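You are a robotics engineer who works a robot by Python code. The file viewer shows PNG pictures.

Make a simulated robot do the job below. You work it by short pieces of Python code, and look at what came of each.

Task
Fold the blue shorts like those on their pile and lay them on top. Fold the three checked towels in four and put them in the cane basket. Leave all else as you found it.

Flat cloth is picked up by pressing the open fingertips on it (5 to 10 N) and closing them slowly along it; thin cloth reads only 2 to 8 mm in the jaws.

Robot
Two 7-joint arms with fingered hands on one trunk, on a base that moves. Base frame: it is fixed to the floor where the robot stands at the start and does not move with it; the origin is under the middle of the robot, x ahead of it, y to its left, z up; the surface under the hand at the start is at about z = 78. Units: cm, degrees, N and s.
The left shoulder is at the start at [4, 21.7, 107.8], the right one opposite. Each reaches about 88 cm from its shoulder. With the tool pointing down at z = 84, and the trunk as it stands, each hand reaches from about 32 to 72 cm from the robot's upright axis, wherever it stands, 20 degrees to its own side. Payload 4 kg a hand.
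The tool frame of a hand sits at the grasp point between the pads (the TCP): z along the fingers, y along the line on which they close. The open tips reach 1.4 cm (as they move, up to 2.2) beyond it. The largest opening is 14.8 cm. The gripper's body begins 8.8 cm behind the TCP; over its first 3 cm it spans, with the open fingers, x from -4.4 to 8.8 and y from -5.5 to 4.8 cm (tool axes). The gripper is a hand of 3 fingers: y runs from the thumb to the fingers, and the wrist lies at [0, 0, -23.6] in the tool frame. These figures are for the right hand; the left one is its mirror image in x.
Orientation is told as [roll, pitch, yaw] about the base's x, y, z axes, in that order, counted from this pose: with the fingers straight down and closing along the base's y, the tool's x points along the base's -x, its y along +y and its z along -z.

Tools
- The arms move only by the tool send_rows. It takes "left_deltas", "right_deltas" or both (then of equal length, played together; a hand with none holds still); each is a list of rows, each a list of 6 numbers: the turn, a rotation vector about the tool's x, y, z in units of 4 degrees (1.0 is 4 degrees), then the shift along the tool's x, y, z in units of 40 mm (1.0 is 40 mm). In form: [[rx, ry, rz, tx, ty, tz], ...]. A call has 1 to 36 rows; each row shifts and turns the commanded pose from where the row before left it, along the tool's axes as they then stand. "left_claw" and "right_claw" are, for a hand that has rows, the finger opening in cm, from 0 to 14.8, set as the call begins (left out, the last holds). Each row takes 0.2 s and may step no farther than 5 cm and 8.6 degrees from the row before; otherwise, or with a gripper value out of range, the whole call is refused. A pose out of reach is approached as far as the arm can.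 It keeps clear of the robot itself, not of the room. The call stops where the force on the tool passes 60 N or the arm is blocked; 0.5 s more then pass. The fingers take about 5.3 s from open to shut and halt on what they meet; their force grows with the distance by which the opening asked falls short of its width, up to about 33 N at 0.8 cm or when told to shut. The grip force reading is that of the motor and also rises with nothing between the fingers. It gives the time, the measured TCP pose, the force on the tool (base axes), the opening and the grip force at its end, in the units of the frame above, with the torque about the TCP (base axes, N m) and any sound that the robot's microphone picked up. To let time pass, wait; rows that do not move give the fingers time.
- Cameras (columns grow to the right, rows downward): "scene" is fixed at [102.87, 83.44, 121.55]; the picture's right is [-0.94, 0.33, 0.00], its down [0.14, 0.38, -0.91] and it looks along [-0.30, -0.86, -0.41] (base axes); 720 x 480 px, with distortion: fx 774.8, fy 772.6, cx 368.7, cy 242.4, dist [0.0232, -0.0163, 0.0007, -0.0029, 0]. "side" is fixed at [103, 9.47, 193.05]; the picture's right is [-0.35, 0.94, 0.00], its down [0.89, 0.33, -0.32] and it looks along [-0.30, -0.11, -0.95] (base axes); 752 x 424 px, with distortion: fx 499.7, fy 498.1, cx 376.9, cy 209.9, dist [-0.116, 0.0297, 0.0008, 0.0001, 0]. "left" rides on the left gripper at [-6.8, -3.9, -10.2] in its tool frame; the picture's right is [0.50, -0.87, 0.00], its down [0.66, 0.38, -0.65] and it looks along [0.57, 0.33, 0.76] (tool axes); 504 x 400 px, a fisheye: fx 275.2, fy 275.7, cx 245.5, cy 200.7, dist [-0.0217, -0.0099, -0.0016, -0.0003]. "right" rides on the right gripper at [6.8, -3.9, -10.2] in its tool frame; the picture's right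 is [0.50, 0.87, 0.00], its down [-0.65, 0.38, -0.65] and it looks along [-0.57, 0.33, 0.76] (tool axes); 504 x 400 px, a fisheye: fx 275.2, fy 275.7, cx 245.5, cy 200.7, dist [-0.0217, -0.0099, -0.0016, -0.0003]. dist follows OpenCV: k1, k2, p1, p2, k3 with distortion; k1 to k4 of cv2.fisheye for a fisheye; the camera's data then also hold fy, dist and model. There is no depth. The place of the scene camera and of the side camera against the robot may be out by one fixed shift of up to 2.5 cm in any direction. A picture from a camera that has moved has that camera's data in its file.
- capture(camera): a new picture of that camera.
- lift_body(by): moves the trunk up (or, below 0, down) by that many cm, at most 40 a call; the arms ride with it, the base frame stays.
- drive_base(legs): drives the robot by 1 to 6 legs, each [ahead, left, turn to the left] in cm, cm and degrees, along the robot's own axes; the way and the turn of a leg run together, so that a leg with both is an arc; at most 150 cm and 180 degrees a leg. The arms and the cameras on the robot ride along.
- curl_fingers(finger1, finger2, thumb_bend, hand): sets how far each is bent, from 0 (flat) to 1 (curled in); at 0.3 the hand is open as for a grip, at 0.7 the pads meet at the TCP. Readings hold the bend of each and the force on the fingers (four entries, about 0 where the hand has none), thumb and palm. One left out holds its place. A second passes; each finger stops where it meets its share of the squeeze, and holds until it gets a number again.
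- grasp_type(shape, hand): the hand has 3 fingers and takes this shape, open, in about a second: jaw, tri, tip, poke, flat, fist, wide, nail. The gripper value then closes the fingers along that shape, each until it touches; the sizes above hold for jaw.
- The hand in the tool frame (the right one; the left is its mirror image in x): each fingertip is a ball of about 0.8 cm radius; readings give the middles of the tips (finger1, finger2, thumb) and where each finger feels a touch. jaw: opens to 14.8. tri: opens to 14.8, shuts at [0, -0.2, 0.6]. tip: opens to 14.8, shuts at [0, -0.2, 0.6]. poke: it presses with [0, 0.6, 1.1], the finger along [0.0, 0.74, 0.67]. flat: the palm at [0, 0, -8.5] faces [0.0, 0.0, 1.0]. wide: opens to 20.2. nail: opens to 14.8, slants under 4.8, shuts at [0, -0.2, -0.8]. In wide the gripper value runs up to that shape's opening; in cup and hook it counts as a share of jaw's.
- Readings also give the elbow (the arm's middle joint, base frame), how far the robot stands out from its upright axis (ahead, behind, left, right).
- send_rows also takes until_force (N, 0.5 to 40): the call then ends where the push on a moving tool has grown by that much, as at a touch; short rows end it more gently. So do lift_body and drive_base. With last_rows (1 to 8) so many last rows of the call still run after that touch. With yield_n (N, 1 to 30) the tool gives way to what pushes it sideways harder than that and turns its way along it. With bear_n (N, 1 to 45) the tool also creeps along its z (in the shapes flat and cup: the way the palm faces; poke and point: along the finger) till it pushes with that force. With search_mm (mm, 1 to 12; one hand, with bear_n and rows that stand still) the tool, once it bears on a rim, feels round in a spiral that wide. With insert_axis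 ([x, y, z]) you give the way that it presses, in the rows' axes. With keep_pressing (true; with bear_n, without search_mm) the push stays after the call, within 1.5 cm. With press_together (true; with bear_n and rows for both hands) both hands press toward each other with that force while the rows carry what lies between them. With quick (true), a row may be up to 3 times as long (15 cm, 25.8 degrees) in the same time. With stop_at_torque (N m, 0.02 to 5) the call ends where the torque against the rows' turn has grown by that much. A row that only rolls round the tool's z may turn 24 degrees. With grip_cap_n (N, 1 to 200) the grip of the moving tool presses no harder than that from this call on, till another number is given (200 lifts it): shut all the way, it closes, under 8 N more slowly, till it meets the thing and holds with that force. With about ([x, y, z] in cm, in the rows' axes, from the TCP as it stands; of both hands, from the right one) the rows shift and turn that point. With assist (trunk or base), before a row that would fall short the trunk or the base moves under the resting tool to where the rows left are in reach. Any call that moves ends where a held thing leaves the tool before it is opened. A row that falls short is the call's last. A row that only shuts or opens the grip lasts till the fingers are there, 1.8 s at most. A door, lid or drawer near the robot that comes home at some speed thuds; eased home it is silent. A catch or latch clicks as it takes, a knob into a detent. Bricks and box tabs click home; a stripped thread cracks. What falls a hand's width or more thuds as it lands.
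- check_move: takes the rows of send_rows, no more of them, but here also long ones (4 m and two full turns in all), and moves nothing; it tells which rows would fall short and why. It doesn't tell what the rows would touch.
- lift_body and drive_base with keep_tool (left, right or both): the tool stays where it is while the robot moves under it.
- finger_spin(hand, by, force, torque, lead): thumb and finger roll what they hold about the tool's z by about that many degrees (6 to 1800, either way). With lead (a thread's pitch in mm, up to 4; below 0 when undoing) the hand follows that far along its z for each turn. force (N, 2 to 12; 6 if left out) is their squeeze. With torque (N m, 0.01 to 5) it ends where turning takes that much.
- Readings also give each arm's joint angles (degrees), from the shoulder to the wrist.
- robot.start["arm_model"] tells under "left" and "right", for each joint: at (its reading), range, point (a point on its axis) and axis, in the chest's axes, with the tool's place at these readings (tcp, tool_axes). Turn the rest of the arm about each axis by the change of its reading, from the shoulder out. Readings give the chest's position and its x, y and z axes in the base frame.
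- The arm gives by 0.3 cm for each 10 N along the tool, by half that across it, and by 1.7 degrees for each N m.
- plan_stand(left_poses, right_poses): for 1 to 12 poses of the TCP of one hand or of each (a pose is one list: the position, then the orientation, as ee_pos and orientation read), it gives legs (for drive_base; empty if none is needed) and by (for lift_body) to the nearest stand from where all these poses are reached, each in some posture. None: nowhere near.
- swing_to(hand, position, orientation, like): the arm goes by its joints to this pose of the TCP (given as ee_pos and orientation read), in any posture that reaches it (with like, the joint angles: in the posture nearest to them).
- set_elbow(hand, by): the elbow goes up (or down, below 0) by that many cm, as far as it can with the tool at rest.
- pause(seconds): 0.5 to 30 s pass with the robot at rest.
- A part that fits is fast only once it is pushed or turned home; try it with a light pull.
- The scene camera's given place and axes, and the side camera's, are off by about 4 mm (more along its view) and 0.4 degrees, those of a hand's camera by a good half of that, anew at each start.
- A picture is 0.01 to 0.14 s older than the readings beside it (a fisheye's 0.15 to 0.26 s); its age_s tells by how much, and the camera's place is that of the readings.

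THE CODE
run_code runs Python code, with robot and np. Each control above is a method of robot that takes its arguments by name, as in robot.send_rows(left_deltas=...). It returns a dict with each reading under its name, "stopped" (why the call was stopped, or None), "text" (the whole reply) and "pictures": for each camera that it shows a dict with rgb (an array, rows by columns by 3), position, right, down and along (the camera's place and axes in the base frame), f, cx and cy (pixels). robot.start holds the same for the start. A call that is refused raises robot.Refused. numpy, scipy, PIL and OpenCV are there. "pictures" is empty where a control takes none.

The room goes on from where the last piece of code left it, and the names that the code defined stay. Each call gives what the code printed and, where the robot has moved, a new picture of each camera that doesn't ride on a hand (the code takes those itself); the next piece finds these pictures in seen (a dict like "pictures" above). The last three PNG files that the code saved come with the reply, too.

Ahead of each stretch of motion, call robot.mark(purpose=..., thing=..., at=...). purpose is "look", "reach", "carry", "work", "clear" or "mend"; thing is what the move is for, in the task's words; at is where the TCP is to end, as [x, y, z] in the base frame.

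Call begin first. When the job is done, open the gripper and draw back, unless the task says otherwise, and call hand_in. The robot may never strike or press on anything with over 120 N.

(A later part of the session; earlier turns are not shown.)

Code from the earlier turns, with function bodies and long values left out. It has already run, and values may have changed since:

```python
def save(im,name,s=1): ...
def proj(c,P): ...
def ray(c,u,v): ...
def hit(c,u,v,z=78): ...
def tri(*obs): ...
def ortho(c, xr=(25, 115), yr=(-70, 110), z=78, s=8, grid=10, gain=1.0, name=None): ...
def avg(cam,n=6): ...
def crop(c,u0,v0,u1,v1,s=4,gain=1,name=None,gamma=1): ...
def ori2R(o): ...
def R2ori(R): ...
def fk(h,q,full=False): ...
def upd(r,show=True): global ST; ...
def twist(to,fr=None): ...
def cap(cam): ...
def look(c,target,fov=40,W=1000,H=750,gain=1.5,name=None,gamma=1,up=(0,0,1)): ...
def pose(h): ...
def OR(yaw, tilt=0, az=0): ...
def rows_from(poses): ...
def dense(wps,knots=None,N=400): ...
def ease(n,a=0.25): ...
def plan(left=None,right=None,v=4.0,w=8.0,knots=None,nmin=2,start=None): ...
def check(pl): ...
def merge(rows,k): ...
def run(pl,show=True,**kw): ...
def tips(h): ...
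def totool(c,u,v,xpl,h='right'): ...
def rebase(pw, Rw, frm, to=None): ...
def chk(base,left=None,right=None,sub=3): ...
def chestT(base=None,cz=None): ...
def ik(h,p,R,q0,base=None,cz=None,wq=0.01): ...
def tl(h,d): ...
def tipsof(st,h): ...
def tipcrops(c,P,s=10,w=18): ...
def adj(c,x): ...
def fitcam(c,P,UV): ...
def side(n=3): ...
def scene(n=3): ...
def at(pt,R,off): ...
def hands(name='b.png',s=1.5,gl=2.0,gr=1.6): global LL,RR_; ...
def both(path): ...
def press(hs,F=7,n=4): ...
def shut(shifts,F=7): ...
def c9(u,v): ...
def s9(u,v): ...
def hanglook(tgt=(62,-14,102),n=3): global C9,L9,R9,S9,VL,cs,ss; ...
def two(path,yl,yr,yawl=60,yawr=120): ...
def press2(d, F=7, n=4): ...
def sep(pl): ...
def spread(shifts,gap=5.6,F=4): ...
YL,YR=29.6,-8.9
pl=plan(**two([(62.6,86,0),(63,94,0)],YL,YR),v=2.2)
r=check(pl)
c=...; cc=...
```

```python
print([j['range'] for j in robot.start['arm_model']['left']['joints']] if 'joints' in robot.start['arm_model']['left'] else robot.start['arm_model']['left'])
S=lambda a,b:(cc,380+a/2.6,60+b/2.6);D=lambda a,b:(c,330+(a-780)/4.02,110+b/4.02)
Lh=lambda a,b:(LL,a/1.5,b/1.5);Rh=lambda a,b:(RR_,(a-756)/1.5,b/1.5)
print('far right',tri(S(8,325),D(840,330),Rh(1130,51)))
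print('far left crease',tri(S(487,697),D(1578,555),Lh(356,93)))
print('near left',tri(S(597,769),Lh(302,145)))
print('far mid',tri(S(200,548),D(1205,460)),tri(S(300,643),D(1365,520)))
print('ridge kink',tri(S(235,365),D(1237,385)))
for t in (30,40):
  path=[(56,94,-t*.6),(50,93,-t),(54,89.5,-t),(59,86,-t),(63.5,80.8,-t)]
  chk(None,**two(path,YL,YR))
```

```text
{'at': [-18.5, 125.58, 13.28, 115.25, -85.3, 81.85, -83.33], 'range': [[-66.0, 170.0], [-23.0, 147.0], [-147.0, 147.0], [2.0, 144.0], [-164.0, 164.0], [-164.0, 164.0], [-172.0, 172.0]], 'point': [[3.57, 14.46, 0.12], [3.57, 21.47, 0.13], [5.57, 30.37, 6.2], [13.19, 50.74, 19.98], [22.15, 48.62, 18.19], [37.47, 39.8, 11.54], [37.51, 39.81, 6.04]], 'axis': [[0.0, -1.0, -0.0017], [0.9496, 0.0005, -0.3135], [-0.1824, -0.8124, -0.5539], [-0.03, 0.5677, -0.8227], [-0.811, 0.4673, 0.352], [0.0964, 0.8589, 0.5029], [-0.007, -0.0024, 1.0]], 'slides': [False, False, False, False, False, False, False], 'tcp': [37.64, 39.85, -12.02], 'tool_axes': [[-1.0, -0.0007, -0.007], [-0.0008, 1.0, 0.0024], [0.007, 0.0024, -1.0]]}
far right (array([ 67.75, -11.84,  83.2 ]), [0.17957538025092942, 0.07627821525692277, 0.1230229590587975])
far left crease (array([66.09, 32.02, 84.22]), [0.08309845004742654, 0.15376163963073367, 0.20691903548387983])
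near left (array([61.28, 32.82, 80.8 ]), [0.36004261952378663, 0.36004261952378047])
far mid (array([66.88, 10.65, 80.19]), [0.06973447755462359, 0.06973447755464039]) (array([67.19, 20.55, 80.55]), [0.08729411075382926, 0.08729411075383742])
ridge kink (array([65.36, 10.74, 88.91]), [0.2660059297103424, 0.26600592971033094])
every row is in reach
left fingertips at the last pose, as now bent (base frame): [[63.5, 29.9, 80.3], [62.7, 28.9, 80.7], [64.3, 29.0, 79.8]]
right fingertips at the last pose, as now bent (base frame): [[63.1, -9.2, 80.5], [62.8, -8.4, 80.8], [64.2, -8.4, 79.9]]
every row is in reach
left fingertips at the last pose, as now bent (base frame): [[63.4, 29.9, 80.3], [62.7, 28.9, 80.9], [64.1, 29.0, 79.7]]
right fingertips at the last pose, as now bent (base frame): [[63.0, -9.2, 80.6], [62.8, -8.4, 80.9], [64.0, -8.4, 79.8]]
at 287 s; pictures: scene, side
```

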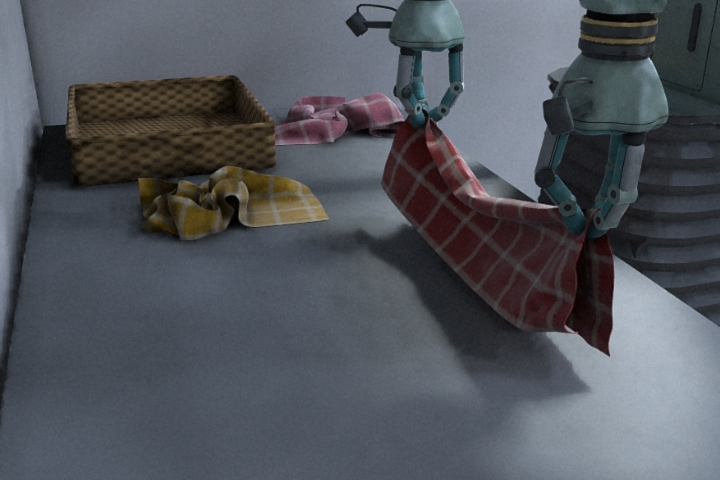

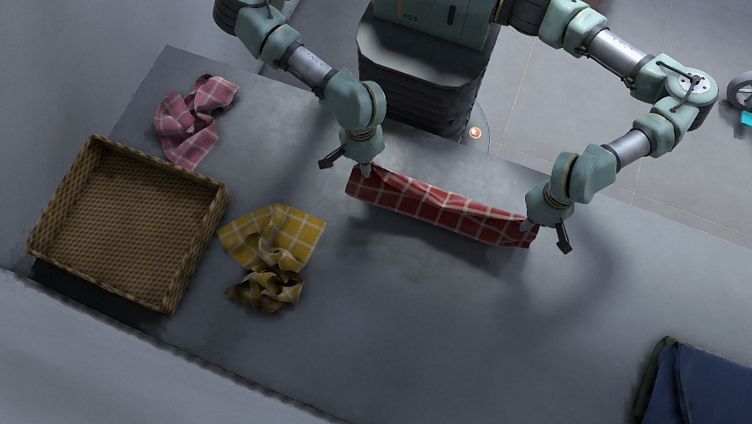

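```python
YL,YR=29.4,-9.4
robot.mark(purpose='work',thing='red checked towel (first fold)',at=[51,YL,93.3])
pl=plan(**two([(57,94.2,-20),(51,93.3,-40)],YL,YR),v=2.2,w=6)
r=check(pl)
if 'every row' in r['text']:
    run(pl);hands()
    cc=scene(2);c=side(2)
    save(np.hstack([crop(cc,420,60,720,400,2.6,1.6),crop(c,330,90,560,310,4.02,1.5)[:884]]),'c.png')
```

```text
9 rows: every row is in reach
left fingertips at the last pose, as now bent (base frame): [[50.8, 29.6, 92.7], [50.1, 28.6, 93.3], [51.5, 28.7, 92.2]]
right fingertips at the last pose, as now bent (base frame): [[50.5, -9.6, 93.0], [50.3, -8.8, 93.3], [51.5, -8.8, 92.2]]
t 289.0 stopped: None base [16.49, -6.67, -1.6] chest z 107.82
  left [50.99, 29.3, 93.25] [35.8, 18.6, 66.3] F [-0.4, 0.0, 1.4] gap 0.59 grip 32.5 ff [0.1, 0.0, 0.1, 0.0, 0.0, 0.1] q [122.3, 55.1, -130.8, 100.0, -100.5, 134.7, -42.2]
  right [50.99, -9.39, 93.29] [36.0, -18.6, 113.8] F [-1.1, 0.7, -0.6] gap 0.67 grip 33.6 ff [0.0, 0.0, 0.0, 0.0, 0.1, 0.1] q [105.9, 13.9, -106.3, 93.1, -72.5, 109.8, 4.3]
at 290 s; pictures: scene, side, b.png, c.png
```

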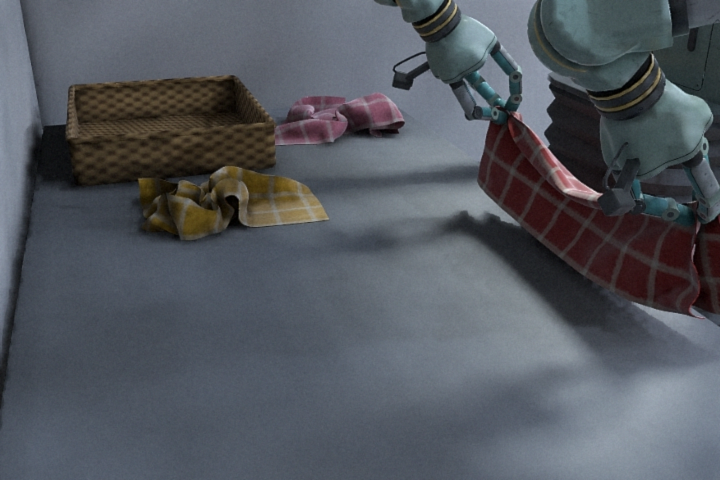

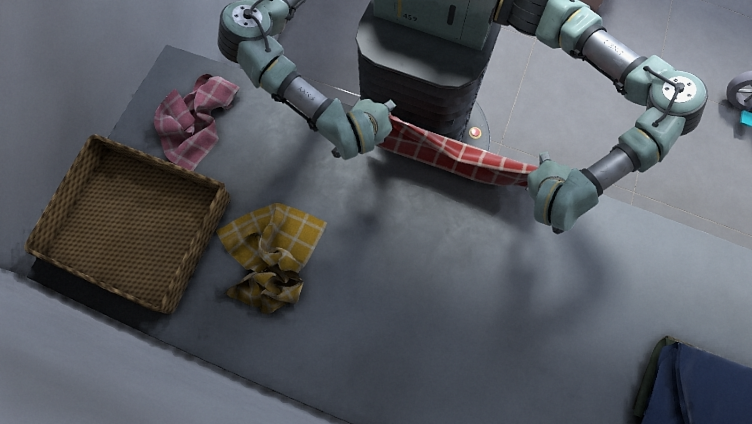

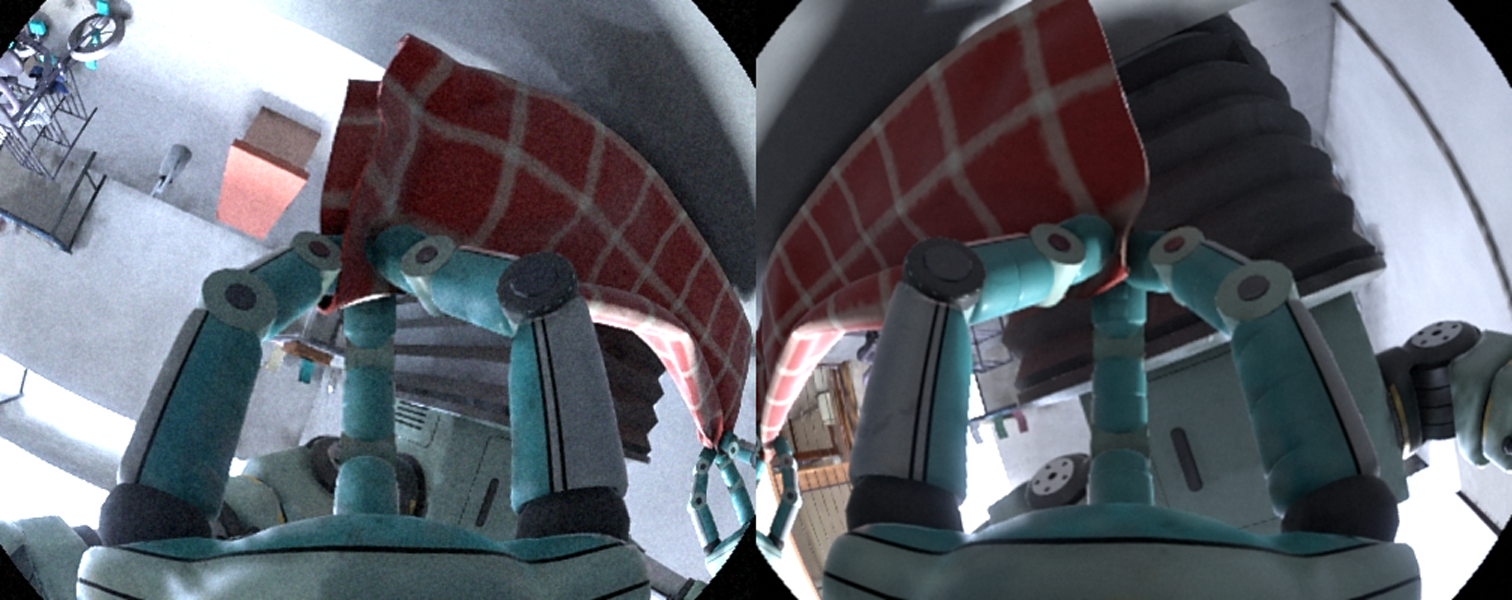

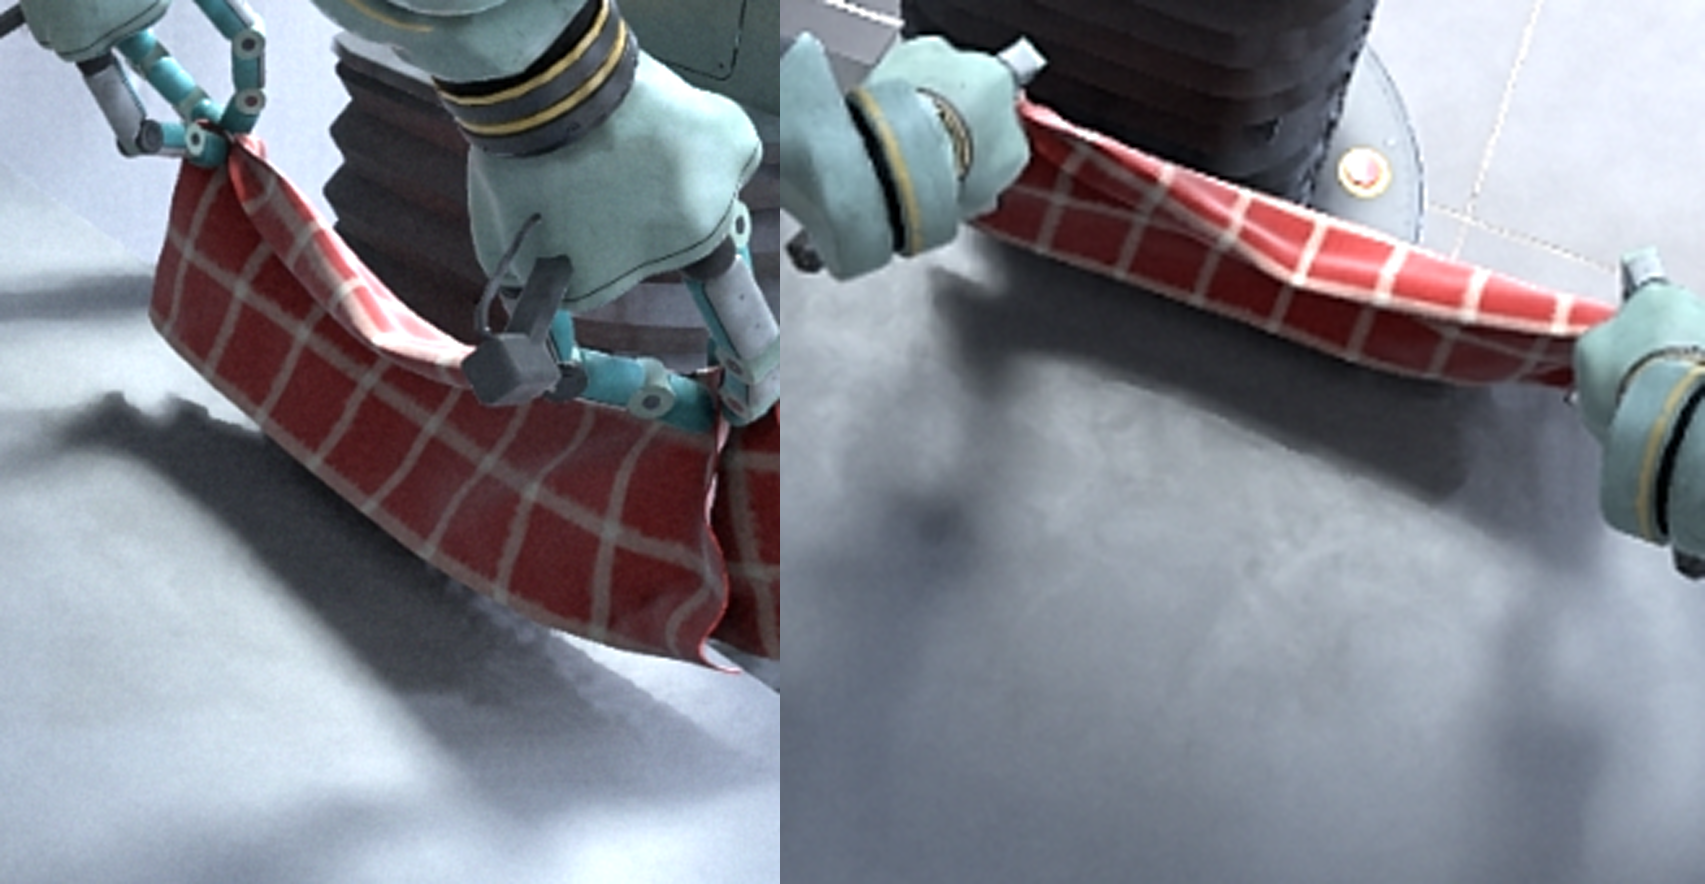

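```python
S=lambda a,b:(cc,420+a/2.6,60+b/2.6);D=lambda a,b:(c,330+(a-780)/4.02,90+b/4.02)
for s,d in [((178,352),(978,222)),((208,385),(1043,250)),((256,423),(1120,272)),((308,463),(1198,303)),((365,511),(1273,328)),((428,556),(1353,356)),((500,598),(1437,377)),((600,645),(1510,383))]:
    print(tri(S(*s),D(*d)))
print('kink',tri(S(378,345),D(1298,280)))
```

```text
(array([52.54, -8.89, 80.84]), [0.018229629600117626, 0.018229629600100113])
(array([52.9 , -4.57, 80.57]), [0.07212520041404102, 0.07212520041405274])
(array([52.61,  0.29, 80.28]), [0.1768925385623659, 0.17689253856235498])
(array([52.75,  5.45, 80.17]), [0.08053545846456725, 0.08053545846456162])
(array([52.49, 10.25, 79.65]), [0.09012597702652506, 0.09012597702652077])
(array([52.52, 15.41, 79.69]), [0.06287409389430873, 0.06287409389431045])
(array([52.31, 20.55, 80.1 ]), [0.16768290981956008, 0.16768290981956652])
(array([50.78, 24.98, 79.79]), [0.0042110963806445195, 0.004211096380650064])
kink (array([53.04, 10.62, 88.22]), [0.10601395760394434, 0.10601395760395703])
at 290 s; pictures: none, as the robot has not moved
```

```python
YL,YR=29.6,-9.7
robot.mark(purpose='work',thing='red checked towel (first fold)',at=[66.5,YL,81.3])
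path=[(52.5,91.6,-40),(57,89.9,-40),(62,86.5,-37),(66.3,81.3,-32)]
pl=plan(**two(path,YL,YR),v=2.0,w=6)
r=check(pl)
if 'every row' in r['text']:
    run(pl);hands()
    cc=scene(2);c=side(2)
    ortho(c,(44,80),(-20,42),78.4,17,5,1.3,'a.png')
    save(crop(cc,300,120,720,440,2.7,1.4),'c.png')
```

```text
13 rows: every row is in reach
left fingertips at the last pose, as now bent (base frame): [[66.2, 29.8, 80.8], [65.4, 28.9, 81.2], [67.0, 29.0, 80.3]]
right fingertips at the last pose, as now bent (base frame): [[65.9, -10.0, 81.0], [65.5, -9.2, 81.3], [67.0, -9.1, 80.4]]
t 294.4 stopped: None base [16.49, -6.67, -1.6] chest z 107.79
  left [66.34, 29.63, 81.31] [28.5, 15.4, 64.1] F [-1.0, -0.4, 1.4] gap 0.59 grip 33.3 ff [0.0, 0.1, 0.0, 0.0, 0.0, 0.1] q [98.7, 37.4, -124.9, 59.7, -101.5, 123.1, -56.2]
  right [66.34, -9.71, 81.32] [28.5, -15.2, 115.9] F [-1.2, 1.2, 0.0] gap 0.67 grip 32.9 ff [0.0, 0.1, 0.1, 0.0, 0.0, 0.0] q [94.8, -0.3, -119.4, 49.7, -84.3, 117.0, -28.2]
at 294 s; pictures: scene, side, b.png, a.png, c.png
```

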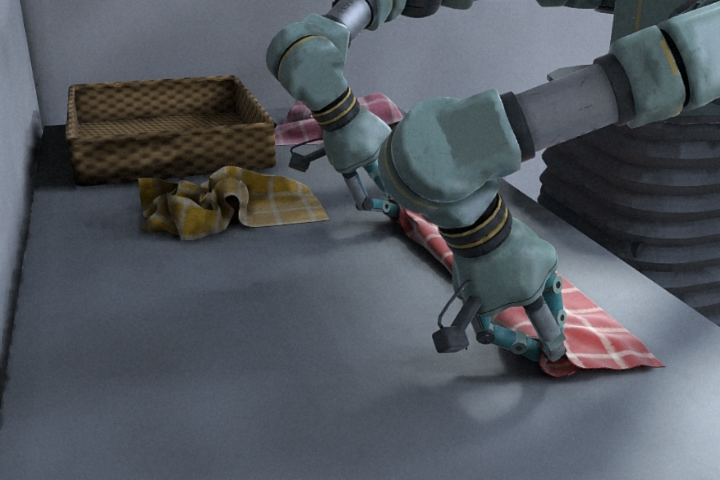

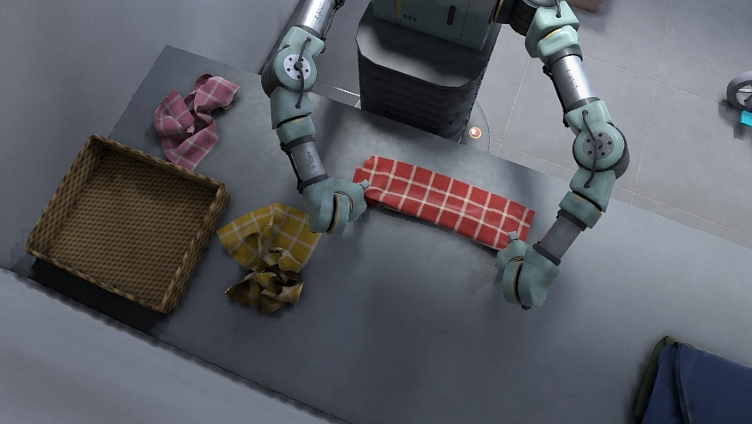

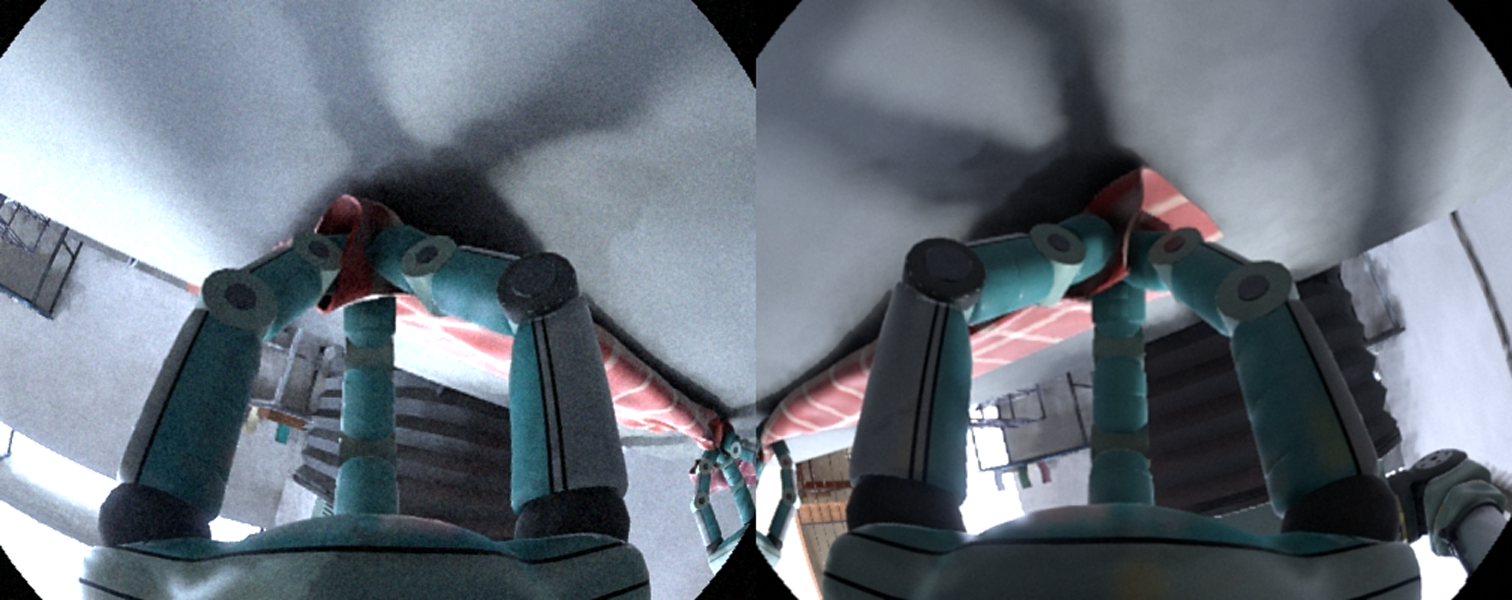

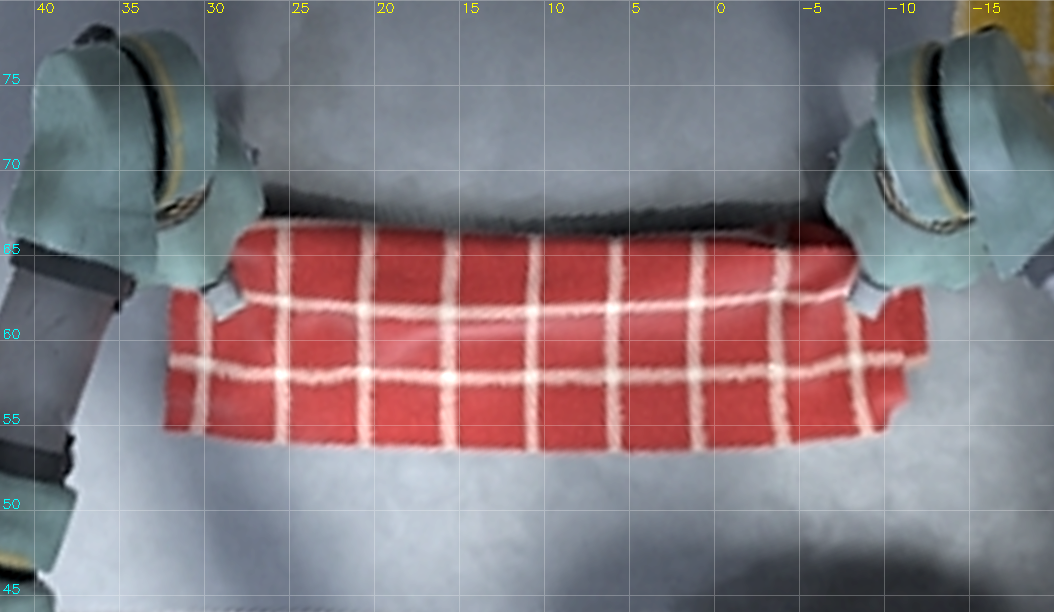

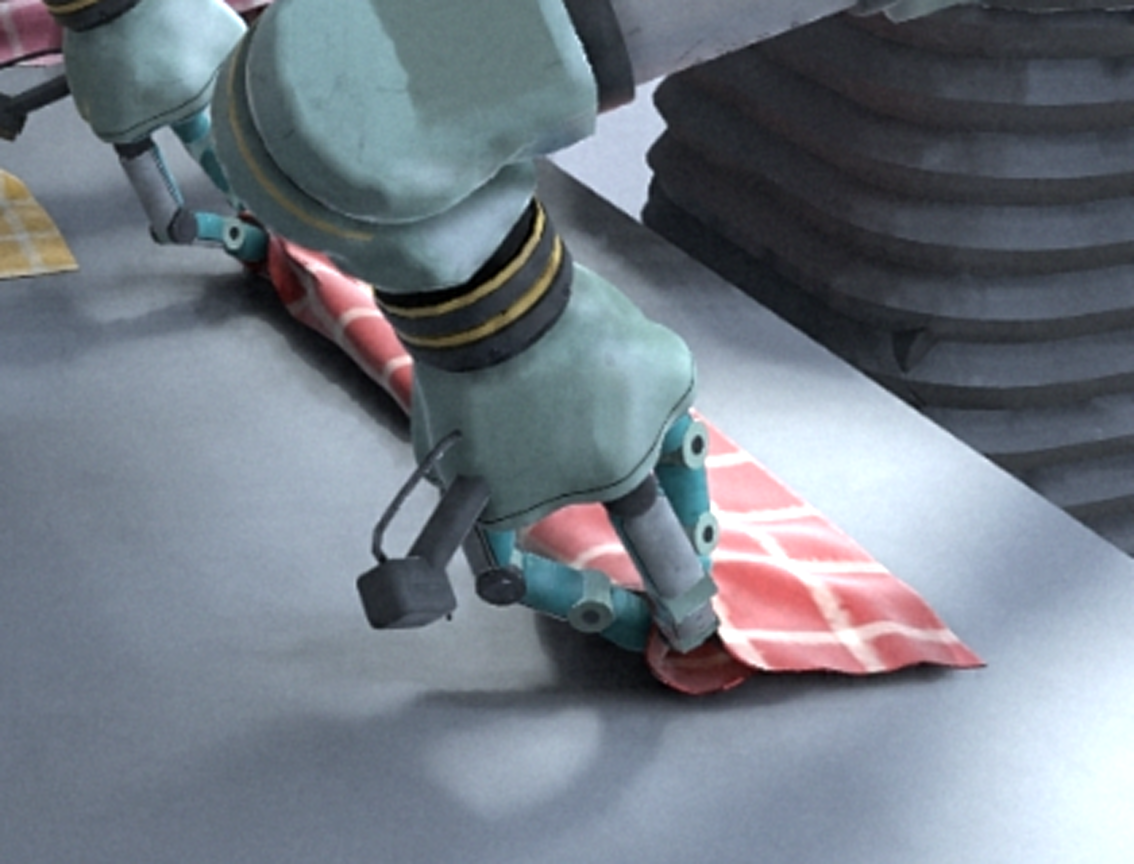

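```python
robot.mark(purpose='clear',thing='red checked towel',at=[64,37,89])
n=7
upd(robot.send_rows(left_deltas=[tl('left',(0.15,0,0))]*2+[tl('left',(0.2,0.35,0.3))]*5,right_deltas=[tl('right',(0.15,0,0))]*2+[tl('right',(0.2,-0.35,0.3))]*5,left_claw=5.8,right_claw=5.8))
pl=plan(left=[((67.5,34,85),OR(60,-22,180)),((63,39,90),OR(60))],right=[((67.5,-13,85.5),OR(120,-22,180)),((60,-16,90),OR(120))])
r=check(pl)
if 'every row' in r['text']:
    run(pl);hands()
    cc=scene(3);c=side(3)
    ortho(c,(44,80),(-20,42),78.4,17,5,1.3,'a.png')
    save(crop(cc,330,170,720,420,3,1.3),'c.png')
```

```text
t 296.4 stopped: None base [16.49, -6.67, -1.6] chest z 107.79
  left [67.69, 31.37, 82.83] [28.5, 15.4, 64.1] F [-1.0, -0.1, 1.1] gap 5.89 grip 0.0 ff [0.1, 0.0, 0.0, 0.1, 0.0, 0.0] q [99.7, 35.3, -128.1, 52.2, -101.9, 127.0, -64.6]
  right [67.64, -11.46, 82.78] [28.6, -15.2, 115.9] F [-0.9, 1.0, -0.6] gap 5.89 grip 0.1 ff [0.0, 0.0, 0.0, 0.1, 0.0, 0.1] q [96.1, 0.0, -121.3, 46.2, -84.9, 120.9, -34.0]
5 rows: every row is in reach
left fingertips at the last pose, as now bent (base frame): [[62.9, 42.8, 89.4], [59.7, 37.2, 89.3], [66.1, 37.2, 89.4]]
right fingertips at the last pose, as now bent (base frame): [[59.9, -19.8, 89.4], [56.7, -14.2, 89.4], [63.2, -14.2, 89.4]]
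t 298.2 stopped: None base [16.49, -6.67, -1.6] chest z 107.81
  left [62.99, 38.98, 89.95] [-0.1, 0.2, 59.9] F [0.3, 0.0, 0.1] gap 5.89 grip 0.1 ff [0.0, 0.0, 0.1, 0.0, 0.0, 0.0] q [119.3, 69.9, -118.0, 96.6, -114.5, 107.2, -38.7]
  right [59.95, -16.05, 89.96] [-0.2, -0.2, 120.0] F [-0.4, 0.4, 0.4] gap 5.89 grip 0.0 ff [0.0, 0.0, 0.0, 0.0, 0.2, 0.1] q [114.2, 25.8, -110.6, 113.1, -98.6, 86.7, 24.2]
at 298 s; pictures: scene, side, b.png, a.png, c.png
```

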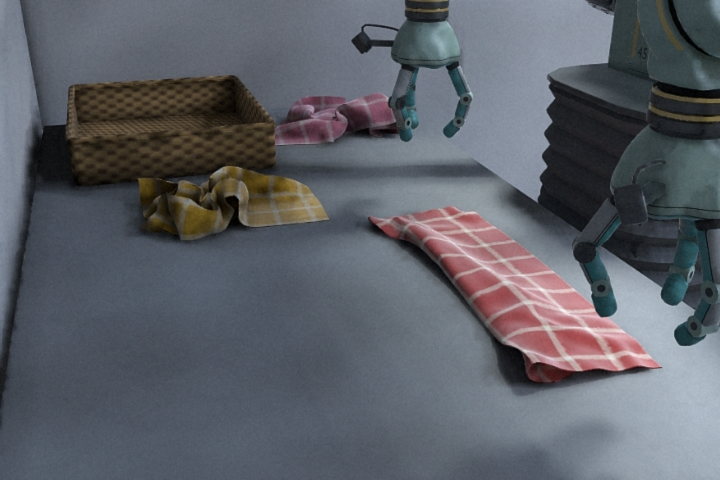

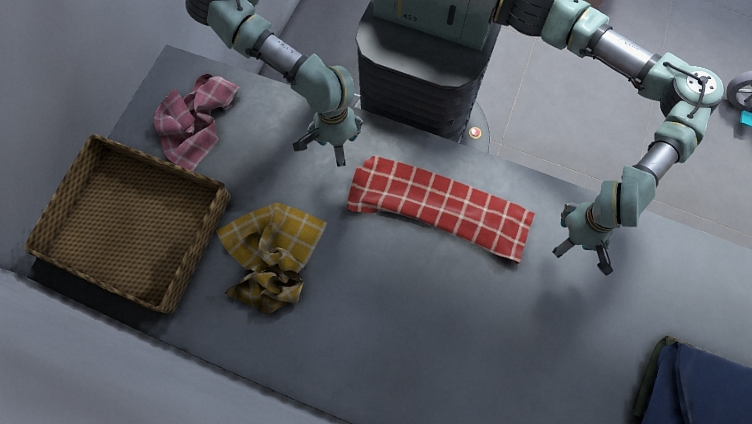

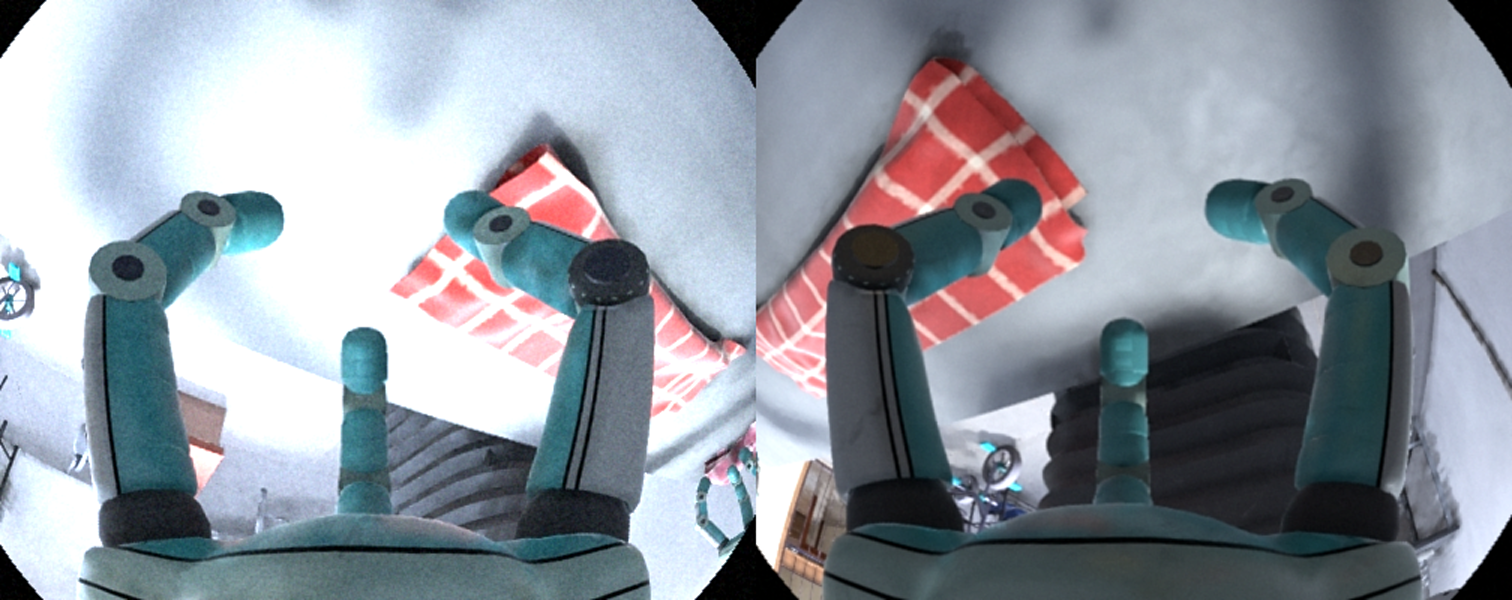

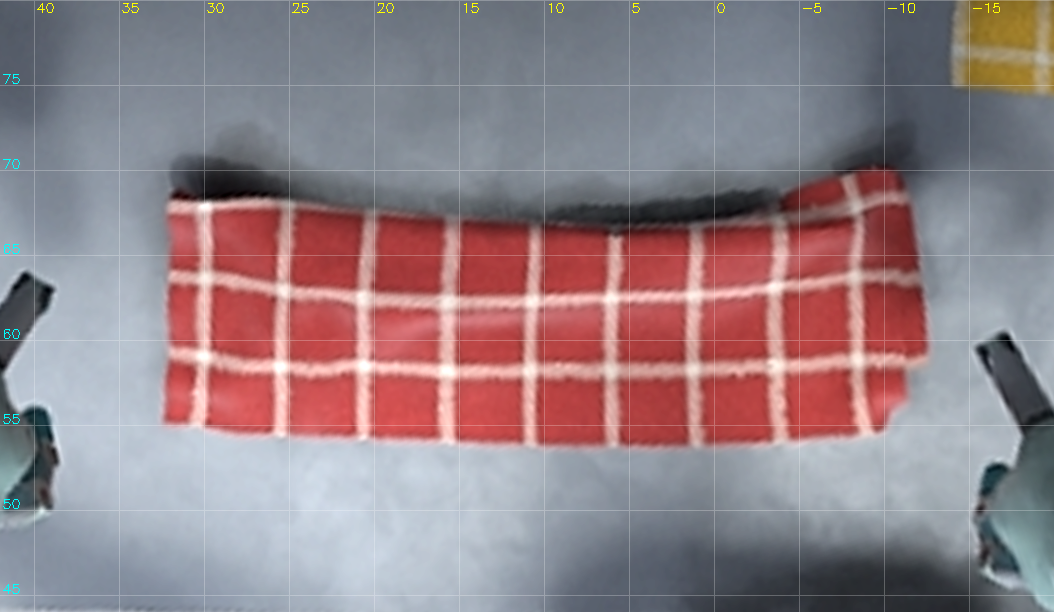

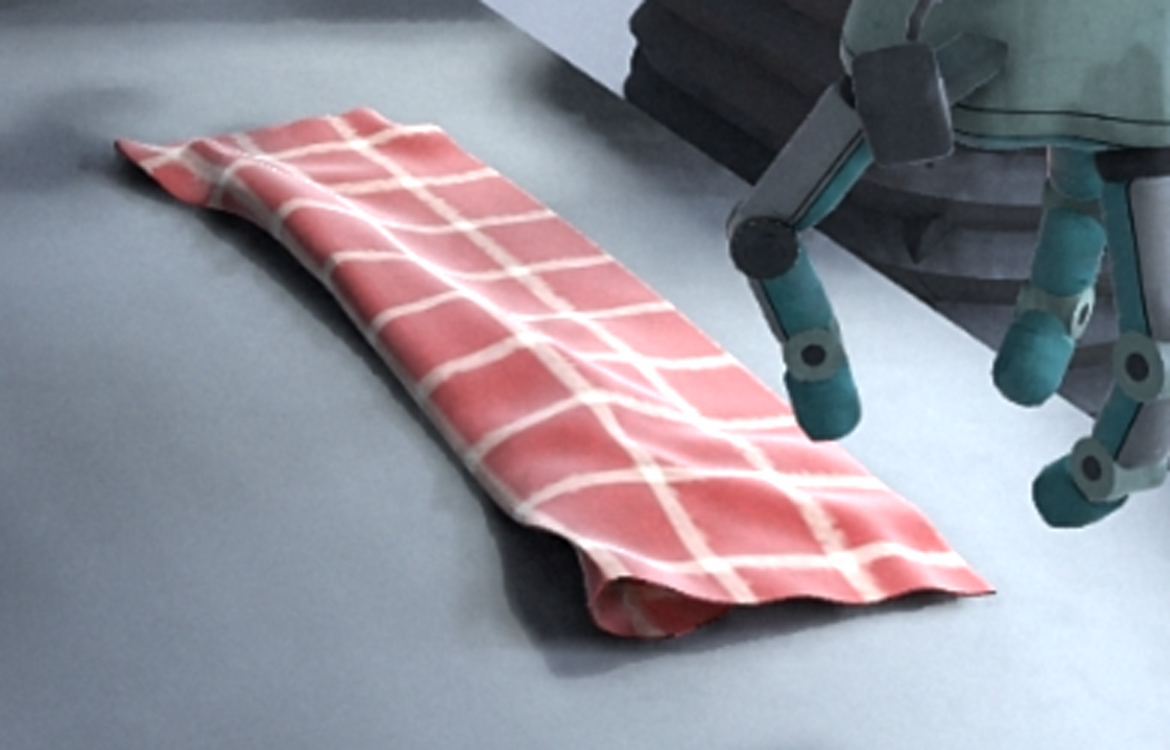

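```python
cc=scene(8);L9=avg('left',6);R9=avg('right',6)
save(crop(cc,480,280,680,400,6,1.15,gamma=1.6),'c.png')
a=ortho(L9,(50,74),(10,36),78.4,30,0,1.3);b=ortho(R9,(50,74),(-16,10),78.4,30,0,1.7)
save(np.hstack([a,b]),'a.png')
c=side(8);im=ortho(c,(50,74),(-16,36),78.4,24,0,1.0)
g=im[...,0].astype(float);g=np.clip((g-100)*4,0,255).astype(np.uint8);save(np.dstack([g]*3),'b.png')
```

```text
at 298 s; pictures: c.png, a.png, b.png
```

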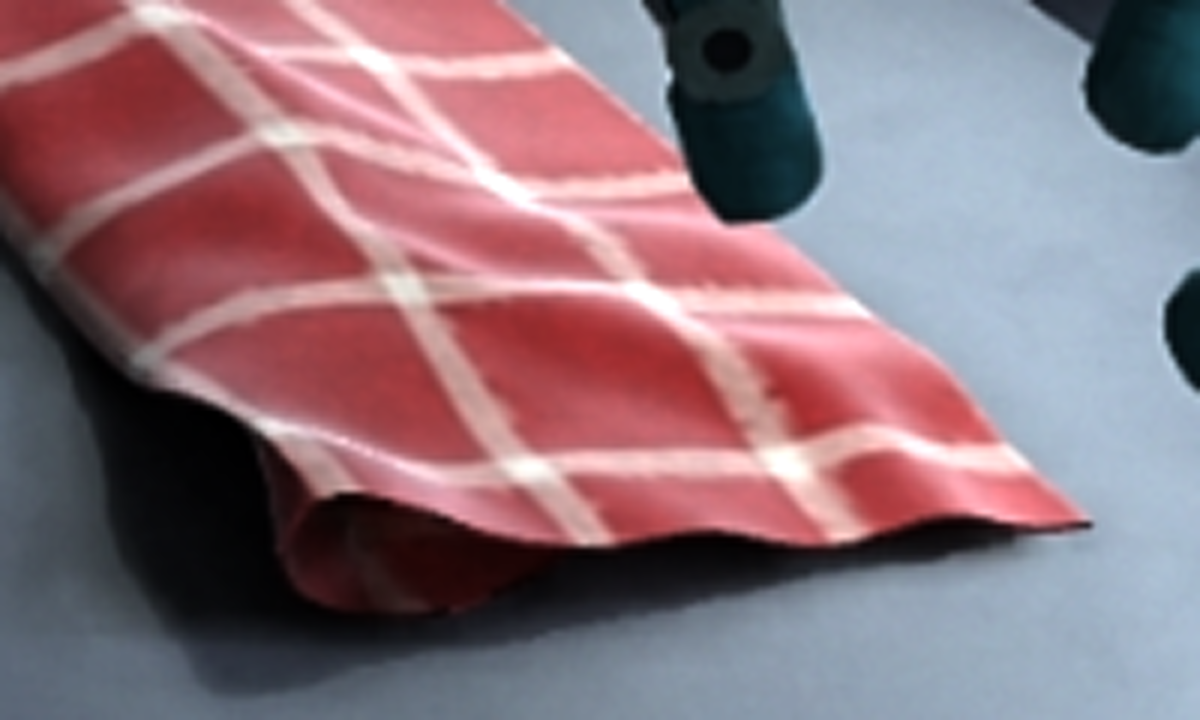

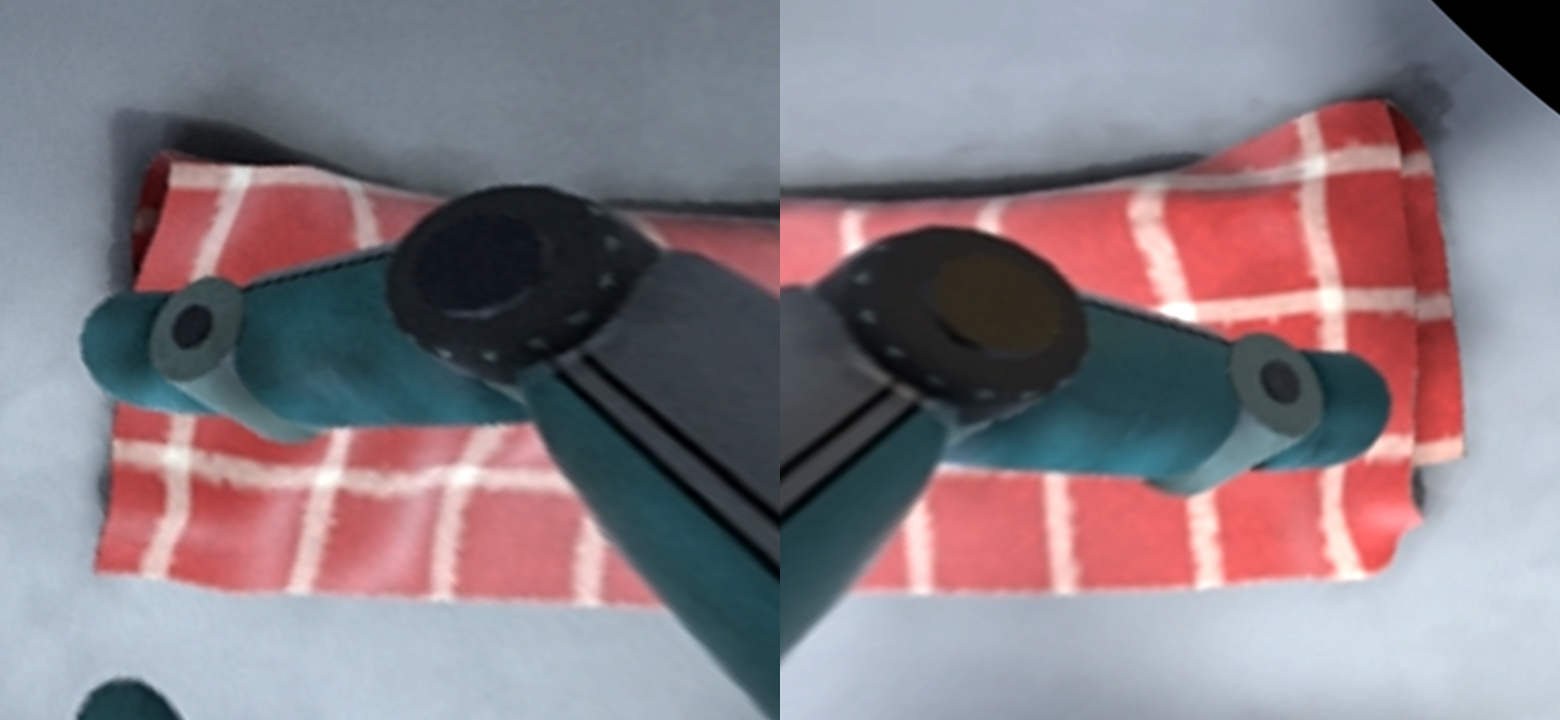

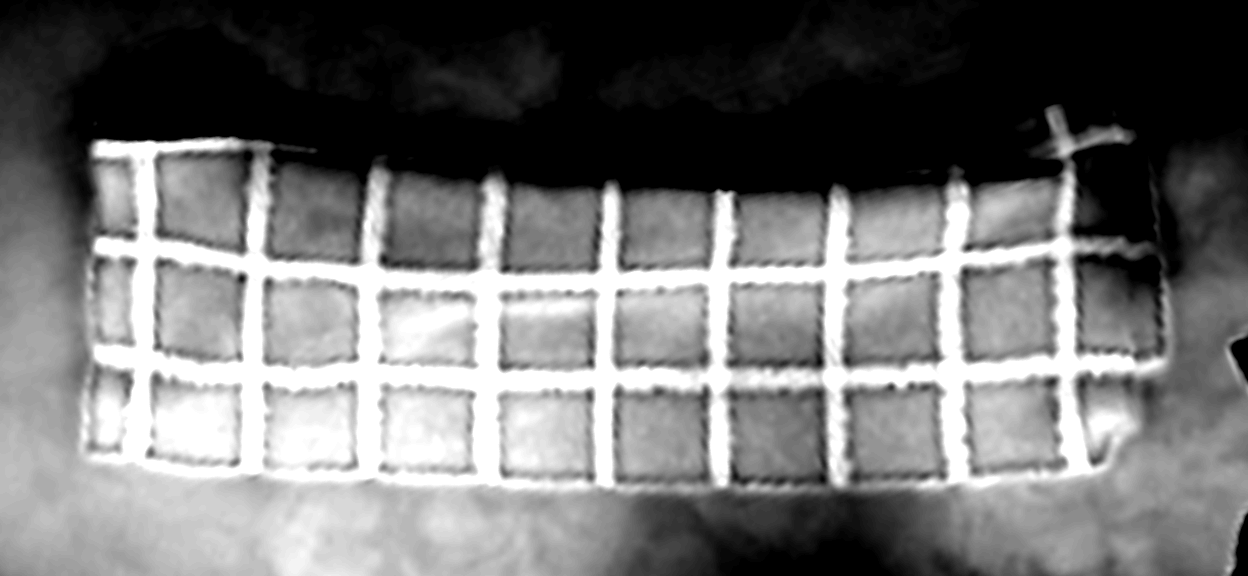

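```python
robot.mark(purpose='mend',thing='upper edge of the red checked towel',at=[56.1,27.8,79.6])
pl=plan(left=[((58,31,85.5),OR(125)),((56.1,27.8,81.7),OR(150))],right=[((57,-9,85.5),OR(55)),((56.0,-6.3,81.7),OR(30))],w=8.4)
r=check(pl)
if 'every row' in r['text']:
    run(pl,left_claw=5.4,right_claw=5.4);hands()
    print(tips('left'),tips('right'))
    save(np.hstack([ortho(LL,(48,72),(18,38),78.3,30,2,1.5),ortho(RR_,(48,72),(-18,2),78.3,30,2,1.5)]),'a.png')
```

```text
14 rows: every row is in reach
left fingertips at the last pose, as now bent (base frame): [[52.3, 27.9, 81.0], [57.9, 24.7, 81.0], [57.9, 31.1, 81.1]]
right fingertips at the last pose, as now bent (base frame): [[52.3, -6.3, 81.1], [57.9, -3.1, 81.2], [57.9, -9.5, 81.2]]
t 302.0 stopped: None base [16.49, -6.67, -1.6] chest z 107.8
  left [55.98, 27.92, 81.65] [-0.2, 0.0, 150.1] F [0.1, 0.3, 0.1] gap 5.35 grip 0.0 ff [0.0, 0.0, 0.0, 0.0, 0.0, 0.1] q [99.7, 70.5, -106.8, 124.0, -122.1, 98.3, 84.6]
  right [55.93, -6.31, 81.76] [0.1, 0.2, 29.9] F [0.0, -0.3, 0.8] gap 5.31 grip 0.1 ff [0.0, 0.0, 0.0, 0.0, 0.0, 0.0] q [98.7, 11.7, -104.6, 112.6, -113.2, 89.2, 131.9]
[[52.47 27.83 81.08]
 [57.73 24.91 80.95]
 [57.77 31.01 81.01]] [[52.51 -6.39 81.17]
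 [57.66 -3.41 81.14]
 [57.69 -9.34 81.18]]
at 302 s; pictures: scene, side, b.png, a.png
```

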